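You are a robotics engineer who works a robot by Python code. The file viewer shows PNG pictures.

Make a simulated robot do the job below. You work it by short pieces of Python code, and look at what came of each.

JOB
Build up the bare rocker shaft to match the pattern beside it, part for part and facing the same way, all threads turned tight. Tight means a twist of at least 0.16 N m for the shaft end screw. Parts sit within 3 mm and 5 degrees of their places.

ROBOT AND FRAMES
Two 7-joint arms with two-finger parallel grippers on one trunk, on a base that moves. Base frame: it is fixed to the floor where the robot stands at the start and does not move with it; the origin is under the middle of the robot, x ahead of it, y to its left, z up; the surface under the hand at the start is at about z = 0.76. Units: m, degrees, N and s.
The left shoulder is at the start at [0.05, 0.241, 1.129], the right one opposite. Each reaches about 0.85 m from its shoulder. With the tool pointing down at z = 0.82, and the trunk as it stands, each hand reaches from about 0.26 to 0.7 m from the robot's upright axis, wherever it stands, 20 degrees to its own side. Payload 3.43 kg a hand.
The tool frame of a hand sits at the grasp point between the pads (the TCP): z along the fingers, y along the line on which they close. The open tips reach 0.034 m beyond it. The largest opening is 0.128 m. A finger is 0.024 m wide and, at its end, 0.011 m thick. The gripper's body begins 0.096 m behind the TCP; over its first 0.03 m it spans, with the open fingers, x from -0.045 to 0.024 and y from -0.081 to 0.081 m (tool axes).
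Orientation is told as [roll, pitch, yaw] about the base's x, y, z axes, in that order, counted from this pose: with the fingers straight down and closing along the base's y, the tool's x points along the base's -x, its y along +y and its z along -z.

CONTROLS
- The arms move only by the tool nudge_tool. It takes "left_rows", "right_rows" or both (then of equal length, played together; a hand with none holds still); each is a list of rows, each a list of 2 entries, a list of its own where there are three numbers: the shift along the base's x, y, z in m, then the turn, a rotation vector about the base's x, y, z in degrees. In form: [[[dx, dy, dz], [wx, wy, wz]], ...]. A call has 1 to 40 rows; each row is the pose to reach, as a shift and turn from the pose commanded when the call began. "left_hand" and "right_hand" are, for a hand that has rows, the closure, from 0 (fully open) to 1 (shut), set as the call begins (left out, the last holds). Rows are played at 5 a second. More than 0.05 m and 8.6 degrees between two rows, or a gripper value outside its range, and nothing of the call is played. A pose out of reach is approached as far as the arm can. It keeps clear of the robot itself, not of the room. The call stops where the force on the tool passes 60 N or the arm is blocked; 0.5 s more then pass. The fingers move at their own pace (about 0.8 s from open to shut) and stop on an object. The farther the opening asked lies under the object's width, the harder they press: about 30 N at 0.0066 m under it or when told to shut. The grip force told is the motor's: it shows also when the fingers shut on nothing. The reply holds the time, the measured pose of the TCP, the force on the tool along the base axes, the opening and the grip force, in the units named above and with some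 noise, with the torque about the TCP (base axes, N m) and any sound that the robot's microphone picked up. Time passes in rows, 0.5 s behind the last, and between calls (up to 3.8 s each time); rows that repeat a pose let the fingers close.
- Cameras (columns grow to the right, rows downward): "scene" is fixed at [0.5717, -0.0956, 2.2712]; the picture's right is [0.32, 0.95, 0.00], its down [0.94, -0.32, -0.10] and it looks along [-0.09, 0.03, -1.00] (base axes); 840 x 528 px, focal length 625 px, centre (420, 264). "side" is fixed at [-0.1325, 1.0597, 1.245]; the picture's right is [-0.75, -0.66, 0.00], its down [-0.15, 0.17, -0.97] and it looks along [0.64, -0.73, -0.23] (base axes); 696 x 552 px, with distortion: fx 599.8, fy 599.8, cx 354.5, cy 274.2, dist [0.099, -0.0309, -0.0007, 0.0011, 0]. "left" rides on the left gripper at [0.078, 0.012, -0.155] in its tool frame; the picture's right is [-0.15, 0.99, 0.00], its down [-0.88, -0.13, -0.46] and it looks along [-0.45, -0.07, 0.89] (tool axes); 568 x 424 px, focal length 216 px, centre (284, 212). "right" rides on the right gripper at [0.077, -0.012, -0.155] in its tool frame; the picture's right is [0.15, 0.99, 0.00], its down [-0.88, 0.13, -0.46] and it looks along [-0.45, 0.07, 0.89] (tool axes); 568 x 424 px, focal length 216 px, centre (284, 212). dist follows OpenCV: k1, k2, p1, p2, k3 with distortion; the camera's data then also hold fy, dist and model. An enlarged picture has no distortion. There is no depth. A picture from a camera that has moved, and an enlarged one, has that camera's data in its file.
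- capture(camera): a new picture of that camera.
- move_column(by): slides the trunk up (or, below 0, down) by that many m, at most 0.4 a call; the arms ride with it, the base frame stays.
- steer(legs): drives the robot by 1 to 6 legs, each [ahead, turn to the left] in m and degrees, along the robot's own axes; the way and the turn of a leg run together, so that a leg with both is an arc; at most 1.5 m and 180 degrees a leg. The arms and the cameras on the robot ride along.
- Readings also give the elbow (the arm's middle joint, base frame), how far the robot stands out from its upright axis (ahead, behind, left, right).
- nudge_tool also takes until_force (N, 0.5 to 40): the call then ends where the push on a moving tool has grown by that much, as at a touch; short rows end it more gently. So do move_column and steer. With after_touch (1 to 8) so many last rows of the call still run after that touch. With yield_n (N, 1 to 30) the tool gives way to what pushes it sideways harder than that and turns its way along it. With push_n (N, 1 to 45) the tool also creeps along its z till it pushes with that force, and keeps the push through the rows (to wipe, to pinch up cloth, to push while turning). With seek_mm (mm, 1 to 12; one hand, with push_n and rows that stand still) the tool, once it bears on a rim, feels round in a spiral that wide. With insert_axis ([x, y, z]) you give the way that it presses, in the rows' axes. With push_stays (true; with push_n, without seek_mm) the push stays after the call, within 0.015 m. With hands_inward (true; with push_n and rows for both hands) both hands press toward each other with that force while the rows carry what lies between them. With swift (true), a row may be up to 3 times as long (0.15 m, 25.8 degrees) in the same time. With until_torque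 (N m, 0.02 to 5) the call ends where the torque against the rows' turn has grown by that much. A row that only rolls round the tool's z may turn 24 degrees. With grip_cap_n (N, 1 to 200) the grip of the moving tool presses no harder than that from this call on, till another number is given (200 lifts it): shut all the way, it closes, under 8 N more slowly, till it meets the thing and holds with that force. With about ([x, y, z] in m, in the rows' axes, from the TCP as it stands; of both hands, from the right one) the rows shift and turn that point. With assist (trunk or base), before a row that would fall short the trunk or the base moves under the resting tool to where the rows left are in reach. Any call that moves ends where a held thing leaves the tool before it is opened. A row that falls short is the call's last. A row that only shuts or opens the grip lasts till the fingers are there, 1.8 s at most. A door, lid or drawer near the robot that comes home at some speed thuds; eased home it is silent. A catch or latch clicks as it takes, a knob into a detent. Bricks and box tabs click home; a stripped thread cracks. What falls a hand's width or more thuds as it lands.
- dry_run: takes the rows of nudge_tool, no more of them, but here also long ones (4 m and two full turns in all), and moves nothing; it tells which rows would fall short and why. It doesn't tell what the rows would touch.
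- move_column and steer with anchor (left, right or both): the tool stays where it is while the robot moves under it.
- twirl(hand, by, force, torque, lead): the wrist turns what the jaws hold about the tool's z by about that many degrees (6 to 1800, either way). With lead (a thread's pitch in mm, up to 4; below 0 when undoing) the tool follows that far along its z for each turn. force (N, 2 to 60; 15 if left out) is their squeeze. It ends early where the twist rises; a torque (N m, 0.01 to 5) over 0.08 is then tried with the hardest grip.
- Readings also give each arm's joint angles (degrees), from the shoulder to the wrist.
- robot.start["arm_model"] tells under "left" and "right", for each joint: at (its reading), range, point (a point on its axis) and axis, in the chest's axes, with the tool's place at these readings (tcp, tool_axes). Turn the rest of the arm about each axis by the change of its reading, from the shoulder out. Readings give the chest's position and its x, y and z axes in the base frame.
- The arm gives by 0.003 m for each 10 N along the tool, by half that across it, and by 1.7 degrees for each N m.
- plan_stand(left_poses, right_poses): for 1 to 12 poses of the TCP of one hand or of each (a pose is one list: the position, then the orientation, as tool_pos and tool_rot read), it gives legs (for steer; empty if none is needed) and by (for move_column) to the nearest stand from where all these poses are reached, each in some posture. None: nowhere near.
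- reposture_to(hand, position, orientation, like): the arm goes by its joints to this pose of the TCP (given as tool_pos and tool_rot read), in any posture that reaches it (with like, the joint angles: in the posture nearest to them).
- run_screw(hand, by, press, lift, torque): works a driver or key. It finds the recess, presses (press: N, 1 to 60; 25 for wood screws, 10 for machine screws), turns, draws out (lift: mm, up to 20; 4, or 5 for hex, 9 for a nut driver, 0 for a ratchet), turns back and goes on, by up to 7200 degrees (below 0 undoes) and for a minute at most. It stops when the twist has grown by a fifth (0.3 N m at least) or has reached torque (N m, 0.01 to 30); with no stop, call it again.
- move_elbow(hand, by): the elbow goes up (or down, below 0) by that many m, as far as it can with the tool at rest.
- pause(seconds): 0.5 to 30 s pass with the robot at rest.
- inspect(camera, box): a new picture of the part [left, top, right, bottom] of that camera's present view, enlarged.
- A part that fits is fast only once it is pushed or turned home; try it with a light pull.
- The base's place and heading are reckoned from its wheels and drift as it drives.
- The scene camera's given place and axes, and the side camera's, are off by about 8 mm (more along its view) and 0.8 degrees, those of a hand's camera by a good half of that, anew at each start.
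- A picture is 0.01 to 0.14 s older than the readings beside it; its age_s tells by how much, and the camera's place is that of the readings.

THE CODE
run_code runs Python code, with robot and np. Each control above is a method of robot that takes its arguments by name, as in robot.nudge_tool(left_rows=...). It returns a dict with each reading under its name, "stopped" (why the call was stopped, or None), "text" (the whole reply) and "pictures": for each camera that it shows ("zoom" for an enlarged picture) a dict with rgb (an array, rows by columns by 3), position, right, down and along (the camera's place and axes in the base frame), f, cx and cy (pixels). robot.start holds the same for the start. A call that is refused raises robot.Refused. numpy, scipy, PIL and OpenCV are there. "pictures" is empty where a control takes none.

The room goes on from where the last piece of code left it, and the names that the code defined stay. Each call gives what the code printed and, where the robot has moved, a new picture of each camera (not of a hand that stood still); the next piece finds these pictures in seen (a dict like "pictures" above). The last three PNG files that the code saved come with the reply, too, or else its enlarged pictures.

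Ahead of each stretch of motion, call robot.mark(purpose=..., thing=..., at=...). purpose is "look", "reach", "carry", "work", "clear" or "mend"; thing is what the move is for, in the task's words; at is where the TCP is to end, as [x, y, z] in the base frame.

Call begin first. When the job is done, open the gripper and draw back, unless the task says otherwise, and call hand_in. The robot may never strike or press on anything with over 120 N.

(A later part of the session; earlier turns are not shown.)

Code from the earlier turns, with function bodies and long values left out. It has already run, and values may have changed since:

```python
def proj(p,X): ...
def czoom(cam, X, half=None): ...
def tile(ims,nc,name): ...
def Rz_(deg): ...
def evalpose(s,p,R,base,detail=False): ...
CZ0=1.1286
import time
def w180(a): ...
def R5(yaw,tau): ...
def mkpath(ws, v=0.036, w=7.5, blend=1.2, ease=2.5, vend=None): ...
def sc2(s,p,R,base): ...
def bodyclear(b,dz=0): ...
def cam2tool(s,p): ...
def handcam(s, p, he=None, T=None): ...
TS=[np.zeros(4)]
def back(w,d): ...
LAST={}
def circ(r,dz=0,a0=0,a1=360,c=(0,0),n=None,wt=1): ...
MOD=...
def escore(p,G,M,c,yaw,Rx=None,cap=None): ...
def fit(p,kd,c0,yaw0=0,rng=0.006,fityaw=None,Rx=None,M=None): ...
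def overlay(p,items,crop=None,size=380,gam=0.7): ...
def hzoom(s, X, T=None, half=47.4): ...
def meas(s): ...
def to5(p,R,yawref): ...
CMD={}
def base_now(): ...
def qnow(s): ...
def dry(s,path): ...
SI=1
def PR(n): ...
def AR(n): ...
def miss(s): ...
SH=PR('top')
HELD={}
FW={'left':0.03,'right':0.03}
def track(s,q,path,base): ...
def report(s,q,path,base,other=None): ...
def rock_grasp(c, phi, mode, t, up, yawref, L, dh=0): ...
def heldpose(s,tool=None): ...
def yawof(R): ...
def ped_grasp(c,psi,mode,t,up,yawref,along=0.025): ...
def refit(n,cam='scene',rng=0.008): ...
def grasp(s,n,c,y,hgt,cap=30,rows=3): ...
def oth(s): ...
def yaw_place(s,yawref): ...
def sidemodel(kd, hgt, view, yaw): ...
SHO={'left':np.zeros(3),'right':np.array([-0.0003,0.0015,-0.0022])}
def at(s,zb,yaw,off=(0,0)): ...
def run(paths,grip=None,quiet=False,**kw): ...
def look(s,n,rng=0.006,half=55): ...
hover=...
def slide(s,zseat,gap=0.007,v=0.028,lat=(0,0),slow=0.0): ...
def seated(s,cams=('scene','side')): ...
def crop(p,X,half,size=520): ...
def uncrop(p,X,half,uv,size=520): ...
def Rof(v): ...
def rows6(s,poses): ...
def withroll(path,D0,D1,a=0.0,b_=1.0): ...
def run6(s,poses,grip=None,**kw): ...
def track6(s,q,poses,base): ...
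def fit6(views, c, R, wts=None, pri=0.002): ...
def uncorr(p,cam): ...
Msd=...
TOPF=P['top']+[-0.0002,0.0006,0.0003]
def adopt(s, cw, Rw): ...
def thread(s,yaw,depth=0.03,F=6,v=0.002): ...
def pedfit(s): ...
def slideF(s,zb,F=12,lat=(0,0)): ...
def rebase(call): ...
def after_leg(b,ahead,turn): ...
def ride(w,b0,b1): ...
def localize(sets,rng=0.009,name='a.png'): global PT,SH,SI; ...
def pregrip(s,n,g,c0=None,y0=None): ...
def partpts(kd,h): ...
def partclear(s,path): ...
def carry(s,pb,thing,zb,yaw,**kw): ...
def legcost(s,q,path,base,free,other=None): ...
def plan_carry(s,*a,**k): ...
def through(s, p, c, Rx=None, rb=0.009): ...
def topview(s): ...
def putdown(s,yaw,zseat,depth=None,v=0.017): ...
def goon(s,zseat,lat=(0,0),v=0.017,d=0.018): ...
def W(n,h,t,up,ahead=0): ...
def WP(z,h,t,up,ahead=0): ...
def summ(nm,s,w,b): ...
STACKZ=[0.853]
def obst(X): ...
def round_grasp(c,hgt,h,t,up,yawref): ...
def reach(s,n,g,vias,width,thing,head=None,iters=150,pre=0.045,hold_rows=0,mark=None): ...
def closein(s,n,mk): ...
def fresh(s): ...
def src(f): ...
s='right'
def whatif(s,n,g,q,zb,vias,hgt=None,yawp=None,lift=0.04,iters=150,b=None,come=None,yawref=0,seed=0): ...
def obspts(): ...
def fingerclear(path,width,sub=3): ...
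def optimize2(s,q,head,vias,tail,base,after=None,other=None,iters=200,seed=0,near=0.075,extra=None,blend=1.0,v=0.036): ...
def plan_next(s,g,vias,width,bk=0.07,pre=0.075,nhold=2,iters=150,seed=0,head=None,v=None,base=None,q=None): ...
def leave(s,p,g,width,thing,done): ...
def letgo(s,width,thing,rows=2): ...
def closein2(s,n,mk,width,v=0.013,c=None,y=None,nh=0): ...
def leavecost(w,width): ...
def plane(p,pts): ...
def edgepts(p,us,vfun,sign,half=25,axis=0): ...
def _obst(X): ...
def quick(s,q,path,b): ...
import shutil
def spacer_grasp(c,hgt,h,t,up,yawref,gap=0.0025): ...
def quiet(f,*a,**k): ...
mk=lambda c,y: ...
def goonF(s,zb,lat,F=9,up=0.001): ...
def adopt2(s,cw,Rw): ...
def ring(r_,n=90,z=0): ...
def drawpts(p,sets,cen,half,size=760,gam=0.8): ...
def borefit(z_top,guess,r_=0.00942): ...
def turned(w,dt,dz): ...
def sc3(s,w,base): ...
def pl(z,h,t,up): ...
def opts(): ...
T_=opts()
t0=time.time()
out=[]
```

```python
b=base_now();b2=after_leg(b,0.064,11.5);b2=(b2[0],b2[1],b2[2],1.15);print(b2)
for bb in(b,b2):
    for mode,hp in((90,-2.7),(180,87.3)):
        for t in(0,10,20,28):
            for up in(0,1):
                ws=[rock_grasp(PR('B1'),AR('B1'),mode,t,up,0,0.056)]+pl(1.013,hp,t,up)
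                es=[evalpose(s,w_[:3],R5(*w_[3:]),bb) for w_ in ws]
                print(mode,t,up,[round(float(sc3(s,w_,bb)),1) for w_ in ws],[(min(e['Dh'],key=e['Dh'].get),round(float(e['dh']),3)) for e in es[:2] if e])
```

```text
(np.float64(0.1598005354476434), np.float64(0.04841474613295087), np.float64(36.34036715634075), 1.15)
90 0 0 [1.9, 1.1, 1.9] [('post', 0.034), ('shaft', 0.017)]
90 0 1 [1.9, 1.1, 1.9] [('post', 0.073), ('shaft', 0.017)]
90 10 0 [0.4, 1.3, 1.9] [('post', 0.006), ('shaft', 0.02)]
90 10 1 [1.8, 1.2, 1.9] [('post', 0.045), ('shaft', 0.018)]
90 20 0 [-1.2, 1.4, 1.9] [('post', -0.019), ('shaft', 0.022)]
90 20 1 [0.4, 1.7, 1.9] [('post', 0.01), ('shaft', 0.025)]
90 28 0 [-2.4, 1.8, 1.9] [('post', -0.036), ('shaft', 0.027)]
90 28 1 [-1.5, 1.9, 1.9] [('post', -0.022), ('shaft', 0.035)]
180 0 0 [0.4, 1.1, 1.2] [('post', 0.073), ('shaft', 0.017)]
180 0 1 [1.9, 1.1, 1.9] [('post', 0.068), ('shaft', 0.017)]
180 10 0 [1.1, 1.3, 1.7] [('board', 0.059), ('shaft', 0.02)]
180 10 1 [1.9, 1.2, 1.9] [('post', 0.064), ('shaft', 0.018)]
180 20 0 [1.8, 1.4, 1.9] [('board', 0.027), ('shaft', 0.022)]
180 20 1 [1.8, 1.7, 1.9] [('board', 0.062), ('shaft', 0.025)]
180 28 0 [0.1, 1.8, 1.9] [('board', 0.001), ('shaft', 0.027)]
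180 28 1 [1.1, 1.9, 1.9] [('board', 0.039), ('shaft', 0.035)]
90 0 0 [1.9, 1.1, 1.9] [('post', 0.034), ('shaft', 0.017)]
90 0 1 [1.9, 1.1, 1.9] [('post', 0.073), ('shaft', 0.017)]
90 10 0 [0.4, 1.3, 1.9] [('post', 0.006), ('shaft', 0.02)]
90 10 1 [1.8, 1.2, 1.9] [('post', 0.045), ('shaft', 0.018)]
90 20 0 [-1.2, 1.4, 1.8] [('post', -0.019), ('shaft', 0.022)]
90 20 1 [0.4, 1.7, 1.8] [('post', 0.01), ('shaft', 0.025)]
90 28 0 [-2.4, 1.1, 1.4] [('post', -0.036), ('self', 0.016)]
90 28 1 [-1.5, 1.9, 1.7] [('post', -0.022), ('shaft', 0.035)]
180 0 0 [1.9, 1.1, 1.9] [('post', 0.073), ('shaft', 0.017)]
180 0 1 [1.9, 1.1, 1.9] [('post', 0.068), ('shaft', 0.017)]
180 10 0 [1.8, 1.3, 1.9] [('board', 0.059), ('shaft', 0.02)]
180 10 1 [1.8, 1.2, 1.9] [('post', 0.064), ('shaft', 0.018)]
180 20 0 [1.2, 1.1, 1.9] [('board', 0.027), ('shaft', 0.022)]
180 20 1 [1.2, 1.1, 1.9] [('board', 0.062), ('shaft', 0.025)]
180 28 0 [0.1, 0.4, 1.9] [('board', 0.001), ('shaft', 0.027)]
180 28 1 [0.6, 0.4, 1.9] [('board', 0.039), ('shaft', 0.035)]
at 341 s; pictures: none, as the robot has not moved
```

```python
w=CMD[s]['w'].copy();print(w,miss(s)*1000);refit('B1')
g=rock_grasp(PR('B1'),AR('B1'),180,20,True,-100,0.056);print(g)
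hd=[w,back(w,0.035),np.array([0.39,0.185,1.072,-4,35])]
p=plan_next(s,g,[[0.41,0.09,1.085,-22,18],[0.53,0.05,1.04,-70,-3]],0.046,iters=0,head=hd,nhold=3,v=[0.018,0.024,0.036,0.036,0.036,0.025])
pp=np.r_[p,mkpath([p[-1],g])];Q,E=track(s,qnow(s),pp,b);print(len(p),dry(s,pp));print(np.c_[pp.round(3),Q.round(0)][::2])
FW[s]=0.021
q,V=whatif(s,'B1',g,Q[-1],1.013,[[0.60,0.09,1.03,-108,-20],[0.52,0.11,1.19,-96,-20]],iters=0,yawref=-90,lift=0.05)
```

```text
[ 0.425   0.2009  1.0234 -2.9059 42.5569] [ -0.4477   1.2246  -0.0012   1.5752 655.3408]
  B1 scene moved mm [-0.  -0.1  0. ] yaw -114.8 score 0.66
[   0.6304    0.1221    0.7985 -114.5747  -20.    ]
 cost 21.4 [[0.41, 0.09, 1.085, -22.0, 18.0], [0.53, 0.05, 1.04, -70.0, -3.0]]
 n=29 err 0.0005 jm [ 51.   7.  37.  23.  54.  17. 139.] dq 7 end [  78.   34. -110.   90. -110.   45.   25.] E [ 0.55 -0.22  1.16] {'f_shaft': (0.003, 0), 'f_post': (-0.021, 0), 'a_board': (0.024, 28), 'f_table': (-0.0, 28), 'a_self': (0.023, 2), 'h_self': (0.012, 3)}
 finger gap mm [13. 13. 13. 14. 14. 12. 12.  9.  9.  8.  9. 14. 24. 34. 43. 45. 43. 39. 35. 34. 39. 49. 52. 57. 67.]
27 every row is in reach
[[   0.425    0.201    1.023   -2.906   42.557  116.     -16.    -108.     108.     -96.      95.     -32.   ]
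 [   0.425    0.201    1.023   -2.906   42.557  116.     -16.    -108.     108.     -96.      95.     -32.   ]
 [   0.415    0.2      1.034   -2.971   42.188  117.     -16.    -106.     108.     -94.      96.     -32.   ]
 [   0.398    0.186    1.061   -4.658   37.222  119.     -12.    -100.     110.     -88.      98.     -33.   ]
 [   0.4      0.141    1.077  -12.492   27.168  118.       0.     -95.     116.     -80.      97.     -30.   ]
 [   0.417    0.096    1.08   -23.976   17.953  116.      14.     -94.     121.     -75.      96.     -26.   ]
 [   0.448    0.077    1.071  -37.287   11.325  113.      24.     -96.     120.     -74.      93.     -23.   ]
 [   0.483    0.066    1.058  -51.004    5.311  110.      32.     -98.     118.     -75.      90.     -20.   ]
 [   0.516    0.056    1.043  -64.745   -0.651  108.      39.     -99.     115.     -76.      86.     -16.   ]
 [   0.546    0.058    1.013  -78.626   -6.27   104.      44.    -101.     113.     -81.      79.      -9.   ]
 [   0.573    0.068    0.972  -92.614  -11.625   99.      46.    -104.     111.     -87.      69.       2.   ]
 [   0.598    0.08     0.93  -106.165  -16.793   93.      46.    -106.     109.     -97.      60.      16.   ]
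 [   0.616    0.093    0.887 -113.765  -19.691   88.      43.    -108.     105.    -105.      54.      25.   ]
 [   0.62     0.099    0.869 -114.575  -20.      86.      42.    -109.     102.    -107.      52.      26.   ]
 [   0.623    0.107    0.845 -114.575  -20.      83.      39.    -109.      99.    -109.      49.      26.   ]
 [   0.629    0.12     0.805 -114.575  -20.      79.      35.    -110.      91.    -110.      46.      25.   ]]
 carry cost 6.2 [[0.6, 0.09, 1.03, -108.0, -20.0], [0.52, 0.11, 1.19, -96.0, -20.0]] yaw -92.6
 n=18 err 0.0007 jm [ 50.  47.  37.  32.  54.  33. 147.] dq 4 end [119.  24. -87. 107. -68.  77.  23.] E [ 0.53 -0.17  1.36] {'f_shaft': (0.013, 17), 'f_post': (0.033, 17), 'a_board': (0.029, 0), 'f_table': (0.007, 0)}
 n=7 err 0.0001 jm [ 52.  47.  49.  27.  79.  38. 142.] dq 4 end [108.  24. -98. 117. -85.  64.  30.] E [ 0.55 -0.17  1.31] {'h_shaft': (0.026, 6), 'f_shaft': (-0.006, 6), 'h_post': (0.039, 6), 'f_post': (-0.001, 6)}
 part clearance {'shaft': (0.012, 17), 'post': (0.038, 17), 'board': (0.058, 0)}
at 341 s; pictures: scene, side, 1110_zoom.png
```

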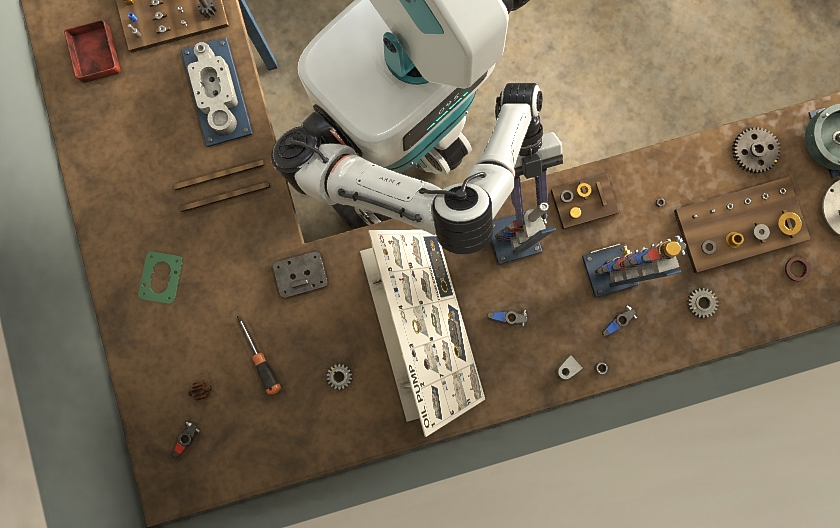

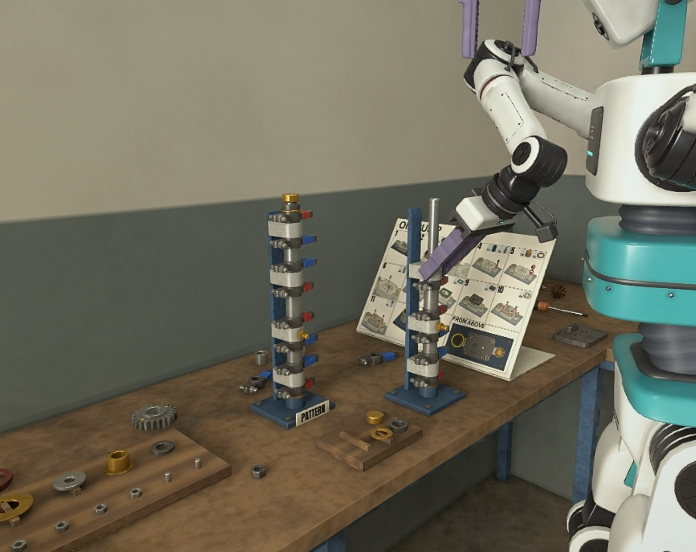

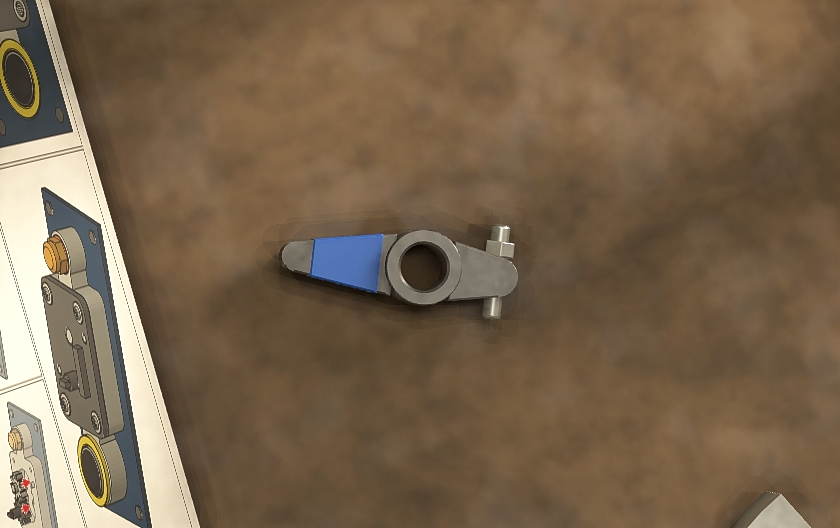

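```python
g=rock_grasp(PR('B1'),AR('B1'),180,17,True,-100,0.056)
hd=[w,back(w,0.04),np.array([0.387,0.187,1.072,-4,36])]
p=plan_next(s,g,[[0.41,0.09,1.085,-22,18],[0.53,0.05,1.04,-70,-3]],0.046,iters=0,head=hd,nhold=3,v=[0.018,0.024,0.036,0.036,0.036,0.025])
r=leave(s,p,g,0.046,'blue rocker','pedestal')
c,y=look(s,'B1');report(s,qnow(s),mkpath([CMD[s]['w'],g]),base_now(),oth(s))
qa,qb=czoom('scene',np.r_[TOPF[:2],1.012]),czoom('side',np.r_[TOPF[:2],1.012])
c6,R6,sc=fit6([(qa,MOD['P']),(qb,Msd)],np.r_[TOPF[:2],1.012],Rz_(-2.8));print(c6,yawof(R6),np.degrees(R6[:2,2]))
```

```text
cost 22.2 [[0.41, 0.09, 1.085, -22.0, 18.0], [0.53, 0.05, 1.04, -70.0, -3.0]]
 n=30 err 0.0005 jm [ 51.   7.  37.  22.  57.  17. 140.] dq 7 end [  79.   32. -110.   87. -107.   48.   23.] E [ 0.56 -0.2   1.16] {'f_shaft': (0.003, 0), 'f_post': (-0.021, 0), 'a_board': (0.031, 29), 'f_table': (-0.0, 29), 'a_self': (0.019, 3), 'h_self': (0.01, 4)}
 finger gap mm [13. 13. 13. 14. 14. 13. 13. 12. 12. 10. 11. 10. 17. 27. 36. 43. 46. 43. 40. 34. 34. 38. 47. 51. 55.]
28 every row is in reach
t 347.8 stopped: None base [0.1063, 0.0166, 24.8] chest [0.1055, 0.0167, 1.2184]
  right [0.6199, 0.1035, 0.8691] [0.2, 16.6, -114.4] F [-0.5, -0.2, -0.7] M [0.0, 0.02, 0.02] w 0.0456 0.0 q [86.0, 39.0, -107.1, 99.5, -104.0, 56.1, 24.6] E [0.5584, -0.2415, 1.1942]
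  extra {"right joints allow a turn about the tool's z of": [150.0, -200.0], 'stops so far': '1, the hardest at 95 N'}
   right miss mm [-0.1 -0.7  0.2] deg [-0.51  0.02  0.08]
  B1 seen vs map mm [1.6 0.1 0. ] yaw -0.3 score 0.64
 n=5 err 0.0005 jm [ 85.  55.  38.  45.  57.  60. 148.] dq 4 end [  78.   32. -109.   88. -107.   49.   23.] E [ 0.56 -0.21  1.16] {'a_board': (0.028, 4), 'f_table': (-0.0, 4)}
[0.4467 0.1957 1.0122] -2.377659703557843 [ 0.4521 -0.326 ]
at 348 s; pictures: scene, right, side, b.png
```

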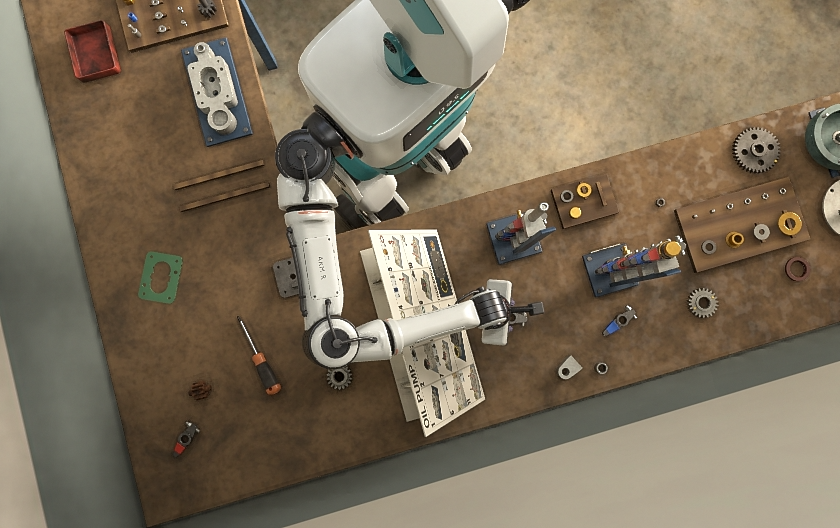

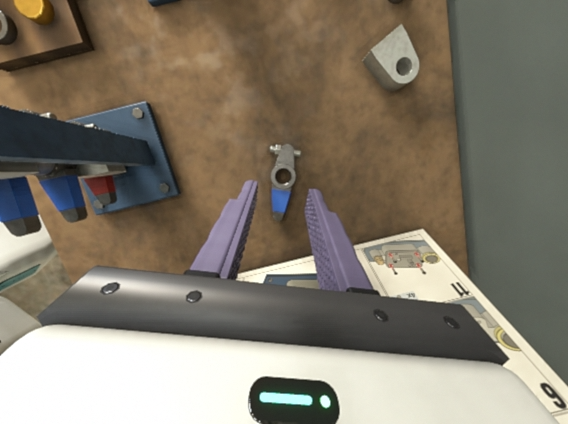

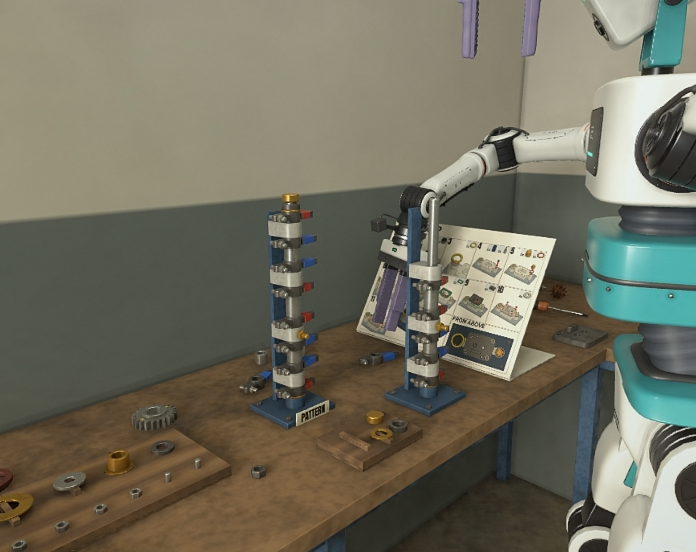

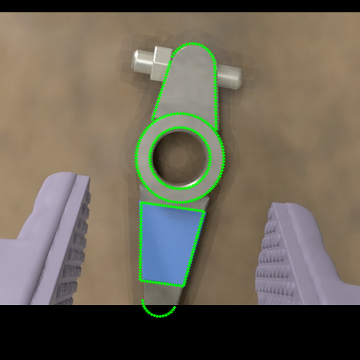

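```python
mk=lambda c,y:rock_grasp(c,y,180,17,True,-100,0.056)
c,y=closein2(s,'B1',mk,0.046,c=c,y=y,v=0.016)
g=mk(c,y);e=(to5(*meas(s),g[3])-g);print(e)
if np.abs(e[:3]).max()<0.004 and np.linalg.norm(LAST[s+'_contact_force'])<4:
    grasp(s,'B1',c,y,0.018,cap=200)
    FW[s]=0.021;yaw=yaw_place(s,-90)+0.5;print(yaw);SHO[s]=np.array([0.0003,0.0,-0.001])
    pb,bot=plan_carry(s,yaw,1.013,[[0.60,0.095,1.03,-108,-17],[0.52,0.11,1.19,-96,-17]],iters=0,lift=0.05)
    if 0.027<LAST['right_grip_width']<0.031:
        r=carry(s,pb,'blue rocker',1.013,yaw)
        if r: o1,o2=hover(s);shutil.copy('a.png','b.png');print(topview(s));print(miss(s)*1000)
```

```text
n=9 err 0.0003 jm [ 85.  55.  38.  45.  57.  60. 148.] dq 2 end [  78.   32. -109.   87. -107.   49.   23.] E [ 0.56 -0.21  1.16] {'a_board': (0.028, 7), 'f_table': (-0.001, 7)}
9 rows
t 349.7 stopped: None base [0.1063, 0.0166, 24.8] chest [0.1054, 0.0155, 1.2223]
  right [0.6325, 0.1213, 0.7976] [0.3, 17.0, -114.9] F [0.0, -0.3, 1.0] M [0.01, 0.0, -0.02] w 0.0456 0.1 q [77.5, 32.1, -109.1, 87.0, -107.8, 48.2, 23.1] E [0.5545, -0.2077, 1.1564]
  extra {"right joints allow a turn about the tool's z of": [160.0, -200.0], 'stops so far': '1, the hardest at 95 N'}
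   right miss mm [-0.3 -2.7 -0. ] deg [ 0.03 -0.11 -0.19]
 seen vs planned mm [-2.5 -0.8  0. ] yaw -0.3 score 0.49  hand off (along, closing, up) [ 0.4  2.6 -0.2] [-0.2 -0.1]
[ 0.0022 -0.0014 -0.0002  0.1303 -0.07  ]
t 350.9 stopped: None base [0.1063, 0.0166, 24.8] chest [0.1053, 0.0155, 1.2223]
  right [0.6321, 0.1215, 0.7976] [0.2, 17.0, -114.9] F [-0.7, -0.1, 0.0] M [-0.02, 0.06, 0.02] w 0.0295 29.9 q [77.5, 32.1, -109.0, 87.0, -107.8, 48.2, 23.1] E [0.5545, -0.2077, 1.1564]
  extra {"right joints allow a turn about the tool's z of": [160.0, -200.0], 'stops so far': '1, the hardest at 95 N'}
   right miss mm [-0.8 -2.5  0.1] deg [ 0.04 -0.05 -0.18]
 on closing moved mm [ 1.6 -0.9  0. ] turn 0.3 score 0.44
 cl mm [-1.4 -0.3 20.6] tau -17.05 dyaw -0.11
-92.1751566139267
 cost 5.7 [[0.6, 0.095, 1.03, -108.0, -17.0], [0.52, 0.11, 1.19, -96.0, -17.0]]
 n=18 err 0.0006 jm [ 52.  45.  38.  34.  57.  29. 149.] dq 4 end [117.  22. -86. 104. -68.  81.  22.] E [ 0.53 -0.16  1.36] {'f_shaft': (0.012, 17), 'f_post': (0.031, 17), 'a_board': (0.034, 0), 'f_table': (0.007, 0)}
 n=7 err 0.0007 jm [ 53.  45.  50.  30.  80.  35. 143.] dq 4 end [107.  22. -97. 114. -84.  68.  29.] E [ 0.55 -0.15  1.31] {'h_shaft': (0.023, 6), 'f_shaft': (-0.005, 3), 'h_post': (0.037, 6), 'f_post': (-0.002, 6)}
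 lowest near the shaft 0.000
 part clearance {'shaft': (0.012, 17), 'post': (0.036, 17), 'board': (0.06, 0)}
every row is in reach
t 355.0 stopped: None base [0.1063, 0.0166, 24.8] chest [0.1054, 0.016, 1.2212]
  right [0.4466, 0.1947, 1.1763] [0.4, 17.0, -92.3] F [0.1, -0.7, -2.0] M [0.01, 0.01, 0.03] w 0.0295 30.0 q [117.6, 21.3, -86.3, 104.5, -68.5, 80.9, 23.0] E [0.5276, -0.1591, 1.3592]
  extra {"right joints allow a turn about the tool's z of": [200.0, -200.0], 'stops so far': '1, the hardest at 95 N'}
   right miss mm [ 0.4 -0.2 -2.4] deg [-0.04 -0.45 -0.22]
 in hand: shift mm [ 0.4 -0.   0. ] turn -0.8 score 0.40 lean deg [-0.42  0.04]
 fixed cams: shift mm [-0.8  2.5  0. ] yaw -95.0 score 0.25  part - shaft top mm [ 0.6  3.5 27.6]
 arm offset by fixed cams mm [ 1.1 -2.5 -1. ]  in-hand yaw (world) -93.3
 arm offset by hand cam mm [ 3.1 -0.  -1. ] score 0.53
 in hand: shift mm [-0.1  0.1 -0. ] turn -0.2 score 0.40 lean deg [-0.42  0.04]
 scene: part - shaft [-3.3 -2.4 26.3] yaw -96.1 (hand -93.5) score 0.19 offset [4.9 3.5 0. ]
 hand: offset [3.2 3.1 0. ] score 0.44 60
(array([0.0049, 0.0035, 0.    ]), array([0.0032, 0.0031, 0.    ]), np.float64(-2.585025440971779))
[   0.4318   -0.2319   -2.3809 -218.4378   24.0468]
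at 355 s; pictures: scene, right, side, b.png, a.png
```

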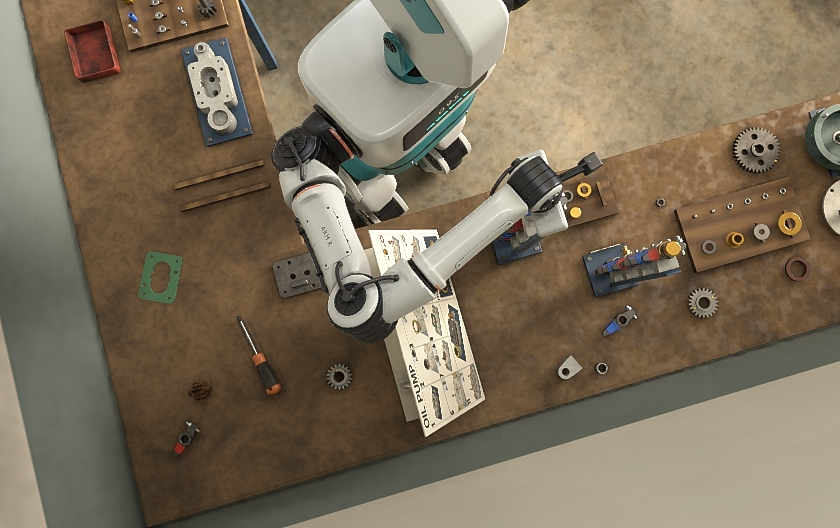

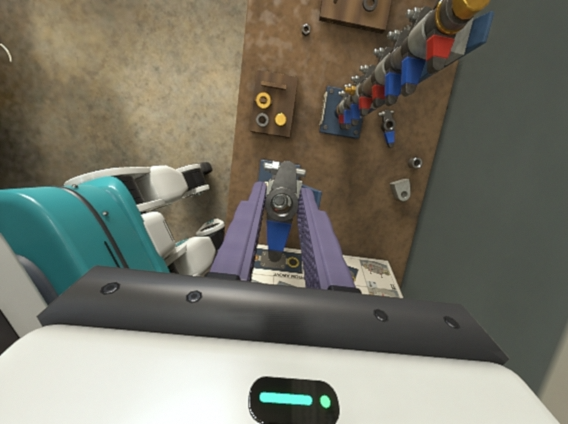

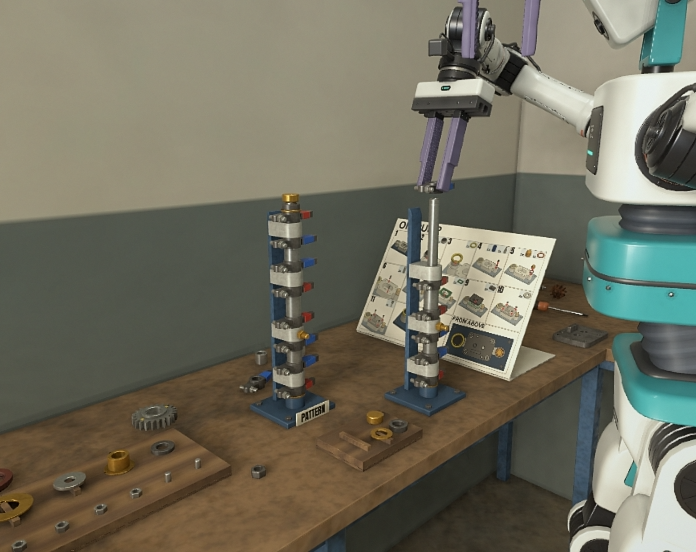

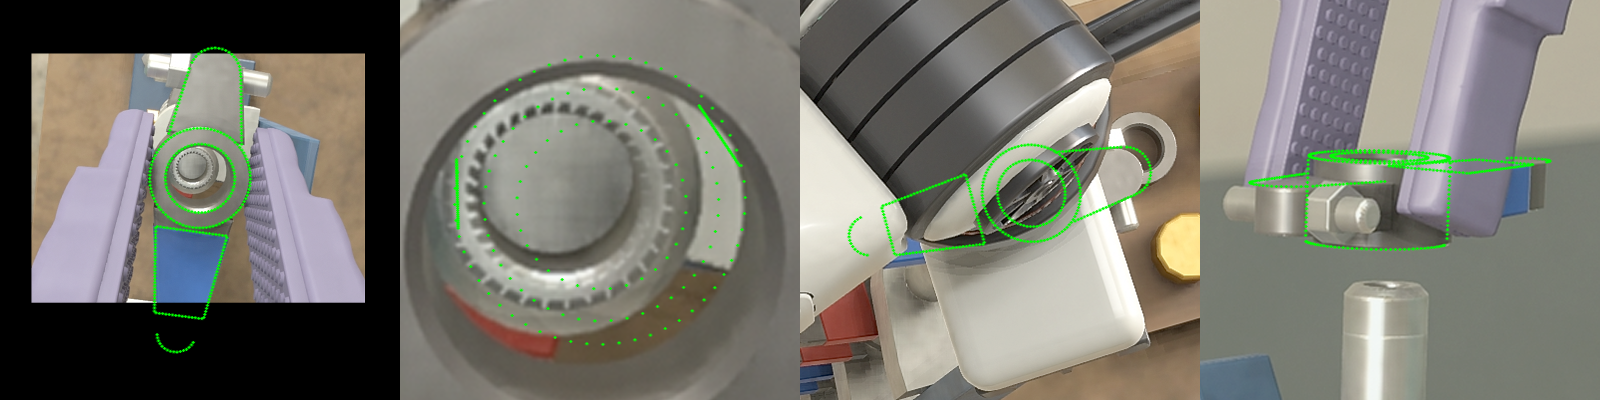

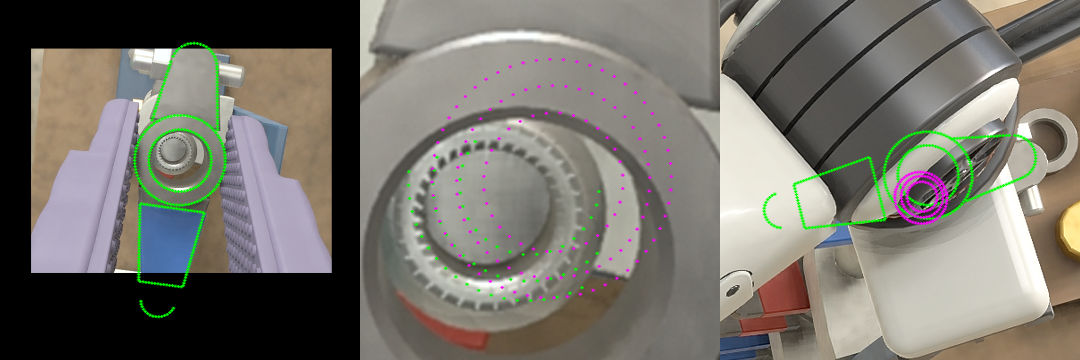

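```python
def ringM(r_,z=0,n=72,sg=None):
    M=MOD['top'];a=np.linspace(0,2*np.pi,n,endpoint=False);out=np.tile(M[0],(n,1)).astype(float)
    return out,a
print(MOD['top'][:3],MOD['top'].shape,np.unique(np.hypot(MOD['top'][:,0],MOD['top'][:,1]).round(4)),np.unique(MOD['top'][:,2]));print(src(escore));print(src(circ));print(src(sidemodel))
def handonly(s,rng=0.003,name='a.png',dz=None):
    c,R=heldpose(s);raw=hzoom(s,c,None,47.4);p=handcam(s,raw);y0=yawof(R);Rx=R@Rz_(-y0);H=HELD[s]
    cf,yf,sc=fit(p,H['kind'],c,y0,0.002,Rx=Rx)
    t,Rt=cam2tool(s,raw);H['cl']=Rt.T@(cf-t);H['Rl']=Rt.T@Rx@Rz_(yf);H['dyaw']=w180(to5(t,Rt,0)[3]-yf)
    z0=np.array([0,0,SHO[s][2] if dz is None else dz]);M=through(s,p,SH+z0);c2,_,sc2=fit(p,'top',SH+z0,0,rng,M=M);M=through(s,p,c2);c2,_,sc2=fit(p,'top',c2,0,0.0008,M=M)
    print(' part - shaft mm',((cf-c2)*1000).round(2),'offset',((c2-SH)*1000).round(2),'yaw %.1f scores %.2f %.2f n %d'%(yf+np.degrees(TS[SI][3]),sc,sc2,len(M)),'miss',(miss(s)[:3]*1000).round(1))
    tile([overlay(p,[(H['kind'],cf,yf,Rx)],size=500),overlay(p,[(M,c2,0),(H['kind'],cf,yf,Rx)],crop=(*proj(p,cf),p['f']/np.linalg.norm(cf-p['position'])*0.017),size=500)],2,name)
    return c2-SH,cf-c2
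o,d=handonly(s)
```

```text
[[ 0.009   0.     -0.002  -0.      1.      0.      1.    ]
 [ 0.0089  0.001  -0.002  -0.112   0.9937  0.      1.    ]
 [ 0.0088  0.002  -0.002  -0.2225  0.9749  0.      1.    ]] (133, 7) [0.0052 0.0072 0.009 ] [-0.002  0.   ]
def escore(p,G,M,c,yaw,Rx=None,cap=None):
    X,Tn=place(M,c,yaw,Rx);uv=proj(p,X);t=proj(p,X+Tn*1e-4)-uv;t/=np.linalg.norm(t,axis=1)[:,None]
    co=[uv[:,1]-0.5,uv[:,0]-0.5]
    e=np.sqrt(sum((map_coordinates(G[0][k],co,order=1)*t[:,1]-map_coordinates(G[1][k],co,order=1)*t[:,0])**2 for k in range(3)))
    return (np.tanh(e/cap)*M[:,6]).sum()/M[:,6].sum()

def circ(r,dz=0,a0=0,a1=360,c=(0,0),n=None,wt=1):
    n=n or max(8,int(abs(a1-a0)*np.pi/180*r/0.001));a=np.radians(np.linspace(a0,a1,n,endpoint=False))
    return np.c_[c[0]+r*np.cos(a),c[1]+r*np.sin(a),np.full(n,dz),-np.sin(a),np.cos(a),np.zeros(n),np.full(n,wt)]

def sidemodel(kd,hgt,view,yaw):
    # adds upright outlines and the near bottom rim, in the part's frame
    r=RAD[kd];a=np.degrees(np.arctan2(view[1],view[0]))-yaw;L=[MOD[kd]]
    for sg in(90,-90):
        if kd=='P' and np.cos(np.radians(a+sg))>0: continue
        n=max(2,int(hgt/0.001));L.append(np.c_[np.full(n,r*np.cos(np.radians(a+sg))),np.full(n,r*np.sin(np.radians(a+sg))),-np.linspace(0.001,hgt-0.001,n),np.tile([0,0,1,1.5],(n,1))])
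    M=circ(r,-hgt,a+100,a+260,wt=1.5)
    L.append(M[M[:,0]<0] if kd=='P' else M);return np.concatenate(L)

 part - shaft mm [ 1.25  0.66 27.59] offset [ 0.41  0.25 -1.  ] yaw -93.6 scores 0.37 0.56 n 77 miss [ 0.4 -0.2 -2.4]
at 355 s; pictures: a.png
```

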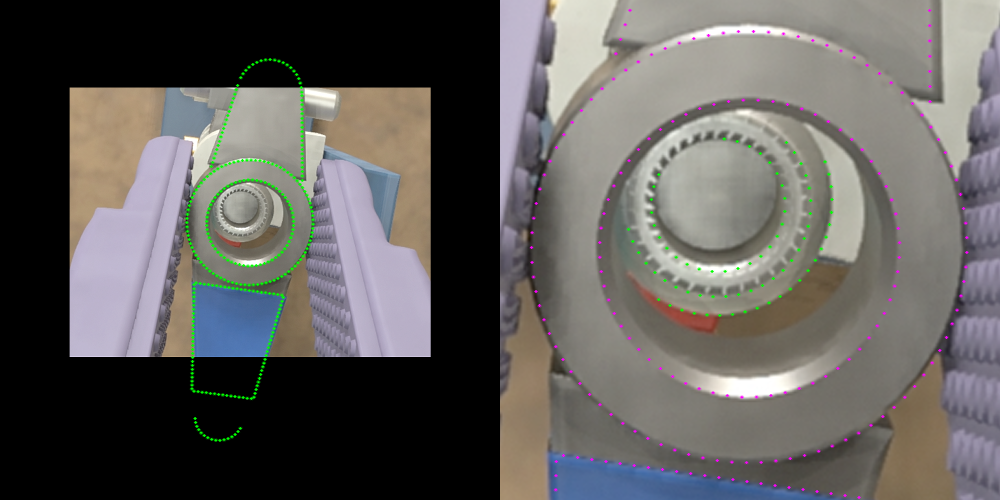

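```python
def thread(s,yaw,depth=0.03,F=6,v=0.002):
    m=miss(s);m[2]*=0.3
    w1=at(s,SH[2]+0.003,yaw)-m;w2=at(s,SH[2]-0.012,yaw)-m;w3=at(s,SH[2]-depth,yaw)-m
    lin=lambda a,b_,st:np.linspace(a,b_,max(1,int(np.ceil(np.linalg.norm((b_-a)[:3])/st)))+1)[1:]
    r=run({s:np.r_[lin(CMD[s]['w'],w1,0.003),lin(w1,w2,v),lin(w2,w3,0.004)]},until_force=F)
    c,R=heldpose(s);print(' bottom - shaft top mm',((c+R@[0,0,-HELD[s]['h']]-SH-SHO[s])*1000).round(1),'yaw %.1f'%yawof(R));return r
SHO[s]=np.array([0.0007,0.00025,-0.001]);yaw=yaw_place(s,-90)+0.3;print(yaw)
r=putdown(s,yaw,1.013)
o,d=handonly(s)
```

```text
-91.26152385109036
t 358.3 stopped: None base [0.1063, 0.0166, 24.8] chest [0.1054, 0.0161, 1.2212]
  right [0.4461, 0.1941, 1.1414] [0.4, 17.2, -91.1] F [0.4, -0.1, -1.9] M [0.02, 0.04, 0.02] w 0.0295 29.8 q [114.4, 22.2, -88.4, 108.2, -72.2, 77.5, 23.5] E [0.5375, -0.1595, 1.3414]
  extra {"right joints allow a turn about the tool's z of": [200.0, -200.0], 'stops so far': '1, the hardest at 95 N'}
   right miss mm [0.2 0.3 0.1] deg [-0.01 -0.37 -0.24]
 bottom - shaft top mm [ -0.    0.6 -25.1] yaw -92.3
t 360.4 stopped: None base [0.1063, 0.0166, 24.8] chest [0.1056, 0.0159, 1.2188]
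  right [0.4459, 0.1949, 1.0554] [0.5, 17.2, -91.0] F [1.1, 2.8, -1.6] M [0.06, -0.01, 0.0] w 0.0295 29.8 q [107.8, 22.5, -96.1, 113.8, -82.9, 69.1, 27.6] E [0.5487, -0.1539, 1.3065]
  extra {"right joints allow a turn about the tool's z of": [200.0, -200.0], 'stops so far': '1, the hardest at 95 N'}
   right miss mm [-0.2 -1.2  1. ] deg [-0.02 -0.45 -0.27]
 bottom at 1.0188
t 362.0 stopped: stopped in row 6 (right hand): the force on the tool changed by as much as was asked; the commanded pose now lies on the row's line, as far along as the tool got base [0.1063, 0.0166, 24.8] chest [0.1054, 0.0156, 1.2187]
  right [0.4462, 0.1943, 1.0499] [0.3, 17.0, -91.0] F [0.2, -0.1, -1.9] M [-0.01, 0.01, 0.03] w 0.0295 30.1 q [107.2, 22.3, -96.6, 113.8, -83.6, 68.8, 27.7] E [0.5527, -0.1552, 1.3037]
  extra {"right joints allow a turn about the tool's z of": [200.0, -200.0], 'stops so far': '1, the hardest at 95 N'}
   right miss mm [-0.6 -1.5  6.9] deg [-0.19 -0.34 -0.24]
 bottom at 1.0128 yaw -92.3
code30:32: RuntimeWarning: invalid value encountered in scalar divide
  return (np.tanh(e/cap)*M[:,6]).sum()/M[:,6].sum()
 part - shaft mm [  3.49   2.97 -97.88] offset [-3.8 -3.8 -1. ] yaw -92.6 scores 0.26 nan n 0 miss [-0.6 -1.5  0. ]
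at 362 s; pictures: scene, right, side, a.png
```

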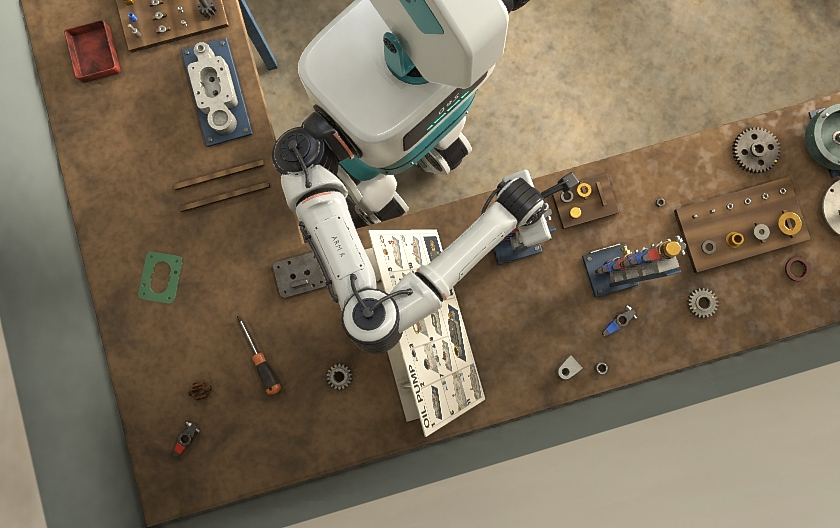

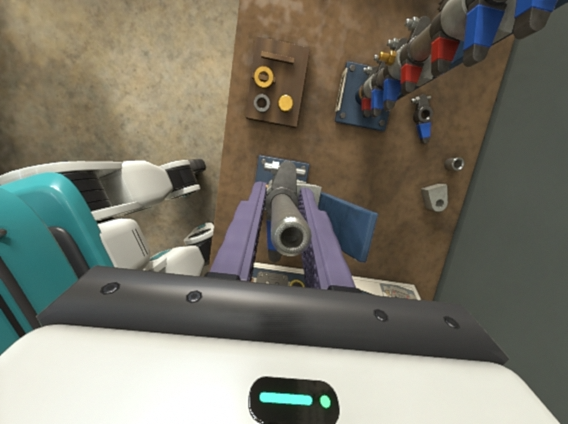

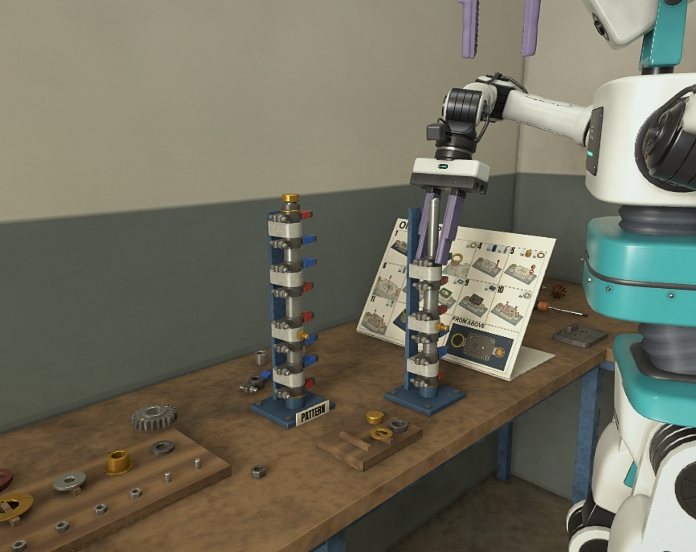

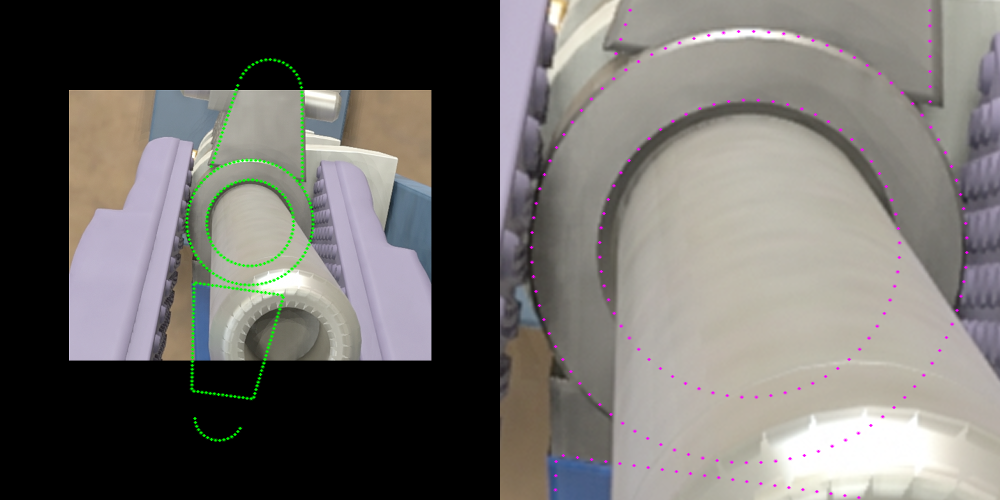

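```python
STACKZ[0]=1.031;b=base_now();w=CMD[s]['w'].copy()
b2=after_leg(b,0.064,11.5);b2=(b2[0],b2[1],b2[2],1.16)
for t in(25,30,35):
    for up in(0,1):
        g=ped_grasp(PR('P2'),AR('P2'),180,t,up,0,along=0.003);summ('P2 %d %d'%(t,up),s,g,b2)
        for z in(1.071,1.142): summ('      place',s,WP(z,177.3,t,up),b2)
for h_,t in((20,25),(25,30),(10,20)):
    for up in(0,1):
        summ('S2 %d %d %d'%(h_,t,up),s,round_grasp(PR('S2'),0.022,h_,t,up,0),b2)
for t in(15,20,25):
    for up in(0,1):
        summ('B3 %d %d'%(t,up),s,rock_grasp(PR('B3'),AR('B3'),180,t,up,0,0.056),b2);summ('      place',s,WP(1.053,87.3,t,up),b2)
```

```text
P2 25 0 wall 0.019 out+ 2.0 n22 [76, 4, -93, 26, -112, 92, -51] | out- 2.0 n30 [76, 4, -93, 26, 68, -92, 129] | in+ 0.5 n0 [86, -18, 139, 26, 18, 74, -67]
      place shaft 0.076 out+ 3.5 n17 [130, 30, -109, 104, -32, 80, 102] | out- 2.6 n13 [117, 33, -93, 104, 138, -87, -68]
      place shaft 0.141 out+ 2.7 n16 [140, 27, -111, 95, -22, 88, 99] | out- 1.9 n10 [123, 30, -90, 95, 145, -95, -68]
P2 25 1 wall 0.027 out+ 2.0 n22 [76, 4, -93, 26, -112, 92, 129] | out- 2.0 n30 [76, 4, -93, 26, 68, -92, -51] | in+ 0.5 n0 [86, -18, 139, 26, 18, 74, 113]
      place shaft 0.076 out+ 3.5 n17 [130, 30, -109, 104, -32, 80, -78] | out- 2.6 n13 [117, 33, -93, 104, 138, -87, 112]
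      place pattern 0.139 out+ 2.7 n16 [140, 27, -111, 95, -22, 88, -81] | out- 1.9 n10 [123, 30, -90, 95, 145, -95, 112]
P2 30 0 none
      place shaft 0.078 out+ 3.6 n17 [130, 31, -111, 102, -27, 79, 98] | out- 2.5 n12 [112, 34, -89, 102, 139, -88, -69]
      place shaft 0.140 out+ 2.8 n16 [139, 28, -114, 94, -18, 87, 96] | out- 1.9 n9 [119, 31, -86, 94, 145, -96, -68]
P2 30 1 none
      place post 0.075 out+ 3.6 n17 [130, 31, -111, 102, -27, 79, -82] | out- 2.5 n12 [112, 34, -89, 102, 139, -88, 111]
      place pattern 0.132 out+ 2.8 n16 [139, 28, -114, 94, -18, 87, -84] | out- 1.9 n9 [119, 31, -86, 94, 145, -96, 112]
P2 35 0 none
      place post 0.076 out+ 3.4 n17 [124, 33, -108, 101, -27, 81, 98] | out- 2.5 n12 [106, 35, -85, 101, 139, -90, -70]
      place pattern 0.136 out+ 2.7 n17 [138, 29, -116, 93, -14, 88, 92] | out- 1.8 n9 [113, 32, -82, 93, 146, -97, -68]
P2 35 1 none
      place post 0.074 out+ 3.4 n17 [124, 33, -108, 101, -27, 81, -82] | out- 2.5 n12 [106, 35, -85, 101, 139, -90, 110]
      place pattern 0.124 out+ 2.7 n17 [138, 29, -116, 93, -14, 88, -88] | out- 1.8 n9 [113, 32, -82, 93, 146, -97, 112]
S2 20 25 0 wall 0.050 out+ 1.9 n19 [78, 22, -98, 63, -118, 62, -113] | out- 1.9 n29 [78, 22, -98, 63, 62, -62, 67]
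S2 20 25 1 wall 0.037 out+ 1.9 n19 [91, 18, -124, 63, -99, 50, 72] | out- 1.9 n29 [91, 18, -124, 63, 81, -50, -108]
S2 25 30 0 wall 0.054 out+ 2.1 n13 [86, 24, -115, 70, -116, 51, -105] | out- 2.1 n16 [86, 24, -115, 70, 64, -51, 75]
S2 25 30 1 pattern 0.049 out+ 2.1 n13 [86, 24, -115, 70, -116, 51, 75] | out- 2.1 n16 [86, 24, -115, 70, 64, -51, -105]
S2 10 20 0 wall 0.044 out+ 1.9 n20 [72, 17, -83, 53, -123, 73, -114] | out- 1.9 n29 [72, 17, -83, 53, 57, -73, 66]
S2 10 20 1 wall 0.018 out+ 1.9 n20 [72, 17, -83, 53, -123, 73, 66] | out- 1.9 n29 [72, 17, -83, 53, 57, -73, -114]
B3 15 0 pattern 0.012 out+ 1.7 n26 [78, 3, -93, 28, -81, 67, 130] | out- 1.7 n29 [78, 3, -93, 28, 99, -67, -50] | in+ 0.4 n0 [87, -19, 140, 28, 60, 63, 102]
      place shaft 0.058 out+ 1.8 n15 [102, 30, -67, 126, -75, 96, -132] | out- 1.8 n15 [102, 30, -67, 126, 105, -96, 48]
B3 15 1 pattern 0.020 out+ 1.7 n26 [78, 3, -93, 28, -81, 67, -50] | out- 1.7 n29 [78, 3, -93, 28, 99, -67, 130] | in+ 0.4 n0 [87, -19, 140, 28, 60, 63, -78]
      place shaft 0.058 out+ 1.8 n15 [102, 30, -67, 126, -75, 96, 48] | out- 1.8 n15 [102, 30, -67, 126, 105, -96, -132]
B3 20 0 pattern 0.016 out+ 2.2 n27 [66, 5, -53, 35, -116, 75, 128] | out- 2.2 n30 [66, 5, -53, 35, 64, -75, -52] | in+ 0.3 n0 [90, -20, 141, 35, 68, 60, 93]
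      place shaft 0.060 out+ 1.4 n16 [97, 32, -62, 130, -79, 97, -130] | out- 1.4 n16 [97, 32, -62, 130, 101, -97, 50]
B3 20 1 pattern 0.026 out+ 2.2 n27 [66, 5, -53, 35, -116, 75, -52] | out- 2.2 n30 [66, 5, -53, 35, 64, -75, 128] | in+ 0.3 n0 [90, -20, 141, 35, 68, 60, -87]
      place shaft 0.059 out+ 1.4 n16 [97, 32, -62, 130, -79, 97, 50] | out- 1.4 n16 [97, 32, -62, 130, 101, -97, -130]
B3 25 0 pattern 0.021 out+ 2.1 n28 [71, 12, -77, 40, -89, 64, 129] | out- 2.1 n31 [71, 12, -77, 40, 91, -64, -51] | in+ 0.3 n0 [91, -20, 141, 40, 75, 59, 86]
      place shaft 0.061 out+ 1.0 n16 [88, 30, -52, 134, -86, 102, -129] | out- 1.0 n16 [88, 30, -52, 134, 94, -102, 51]
B3 25 1 pattern 0.034 out+ 2.1 n28 [71, 12, -77, 40, -89, 64, -51] | out- 2.1 n31 [71, 12, -77, 40, 91, -64, 129] | in+ 0.3 n0 [91, -20, 141, 40, 75, 59, -94]
      place self 0.057 out+ 1.0 n16 [88, 30, -52, 134, -86, 102, 51] | out- 1.0 n16 [88, 30, -52, 134, 94, -102, -129]
at 362 s; pictures: none, as the robot has not moved
```

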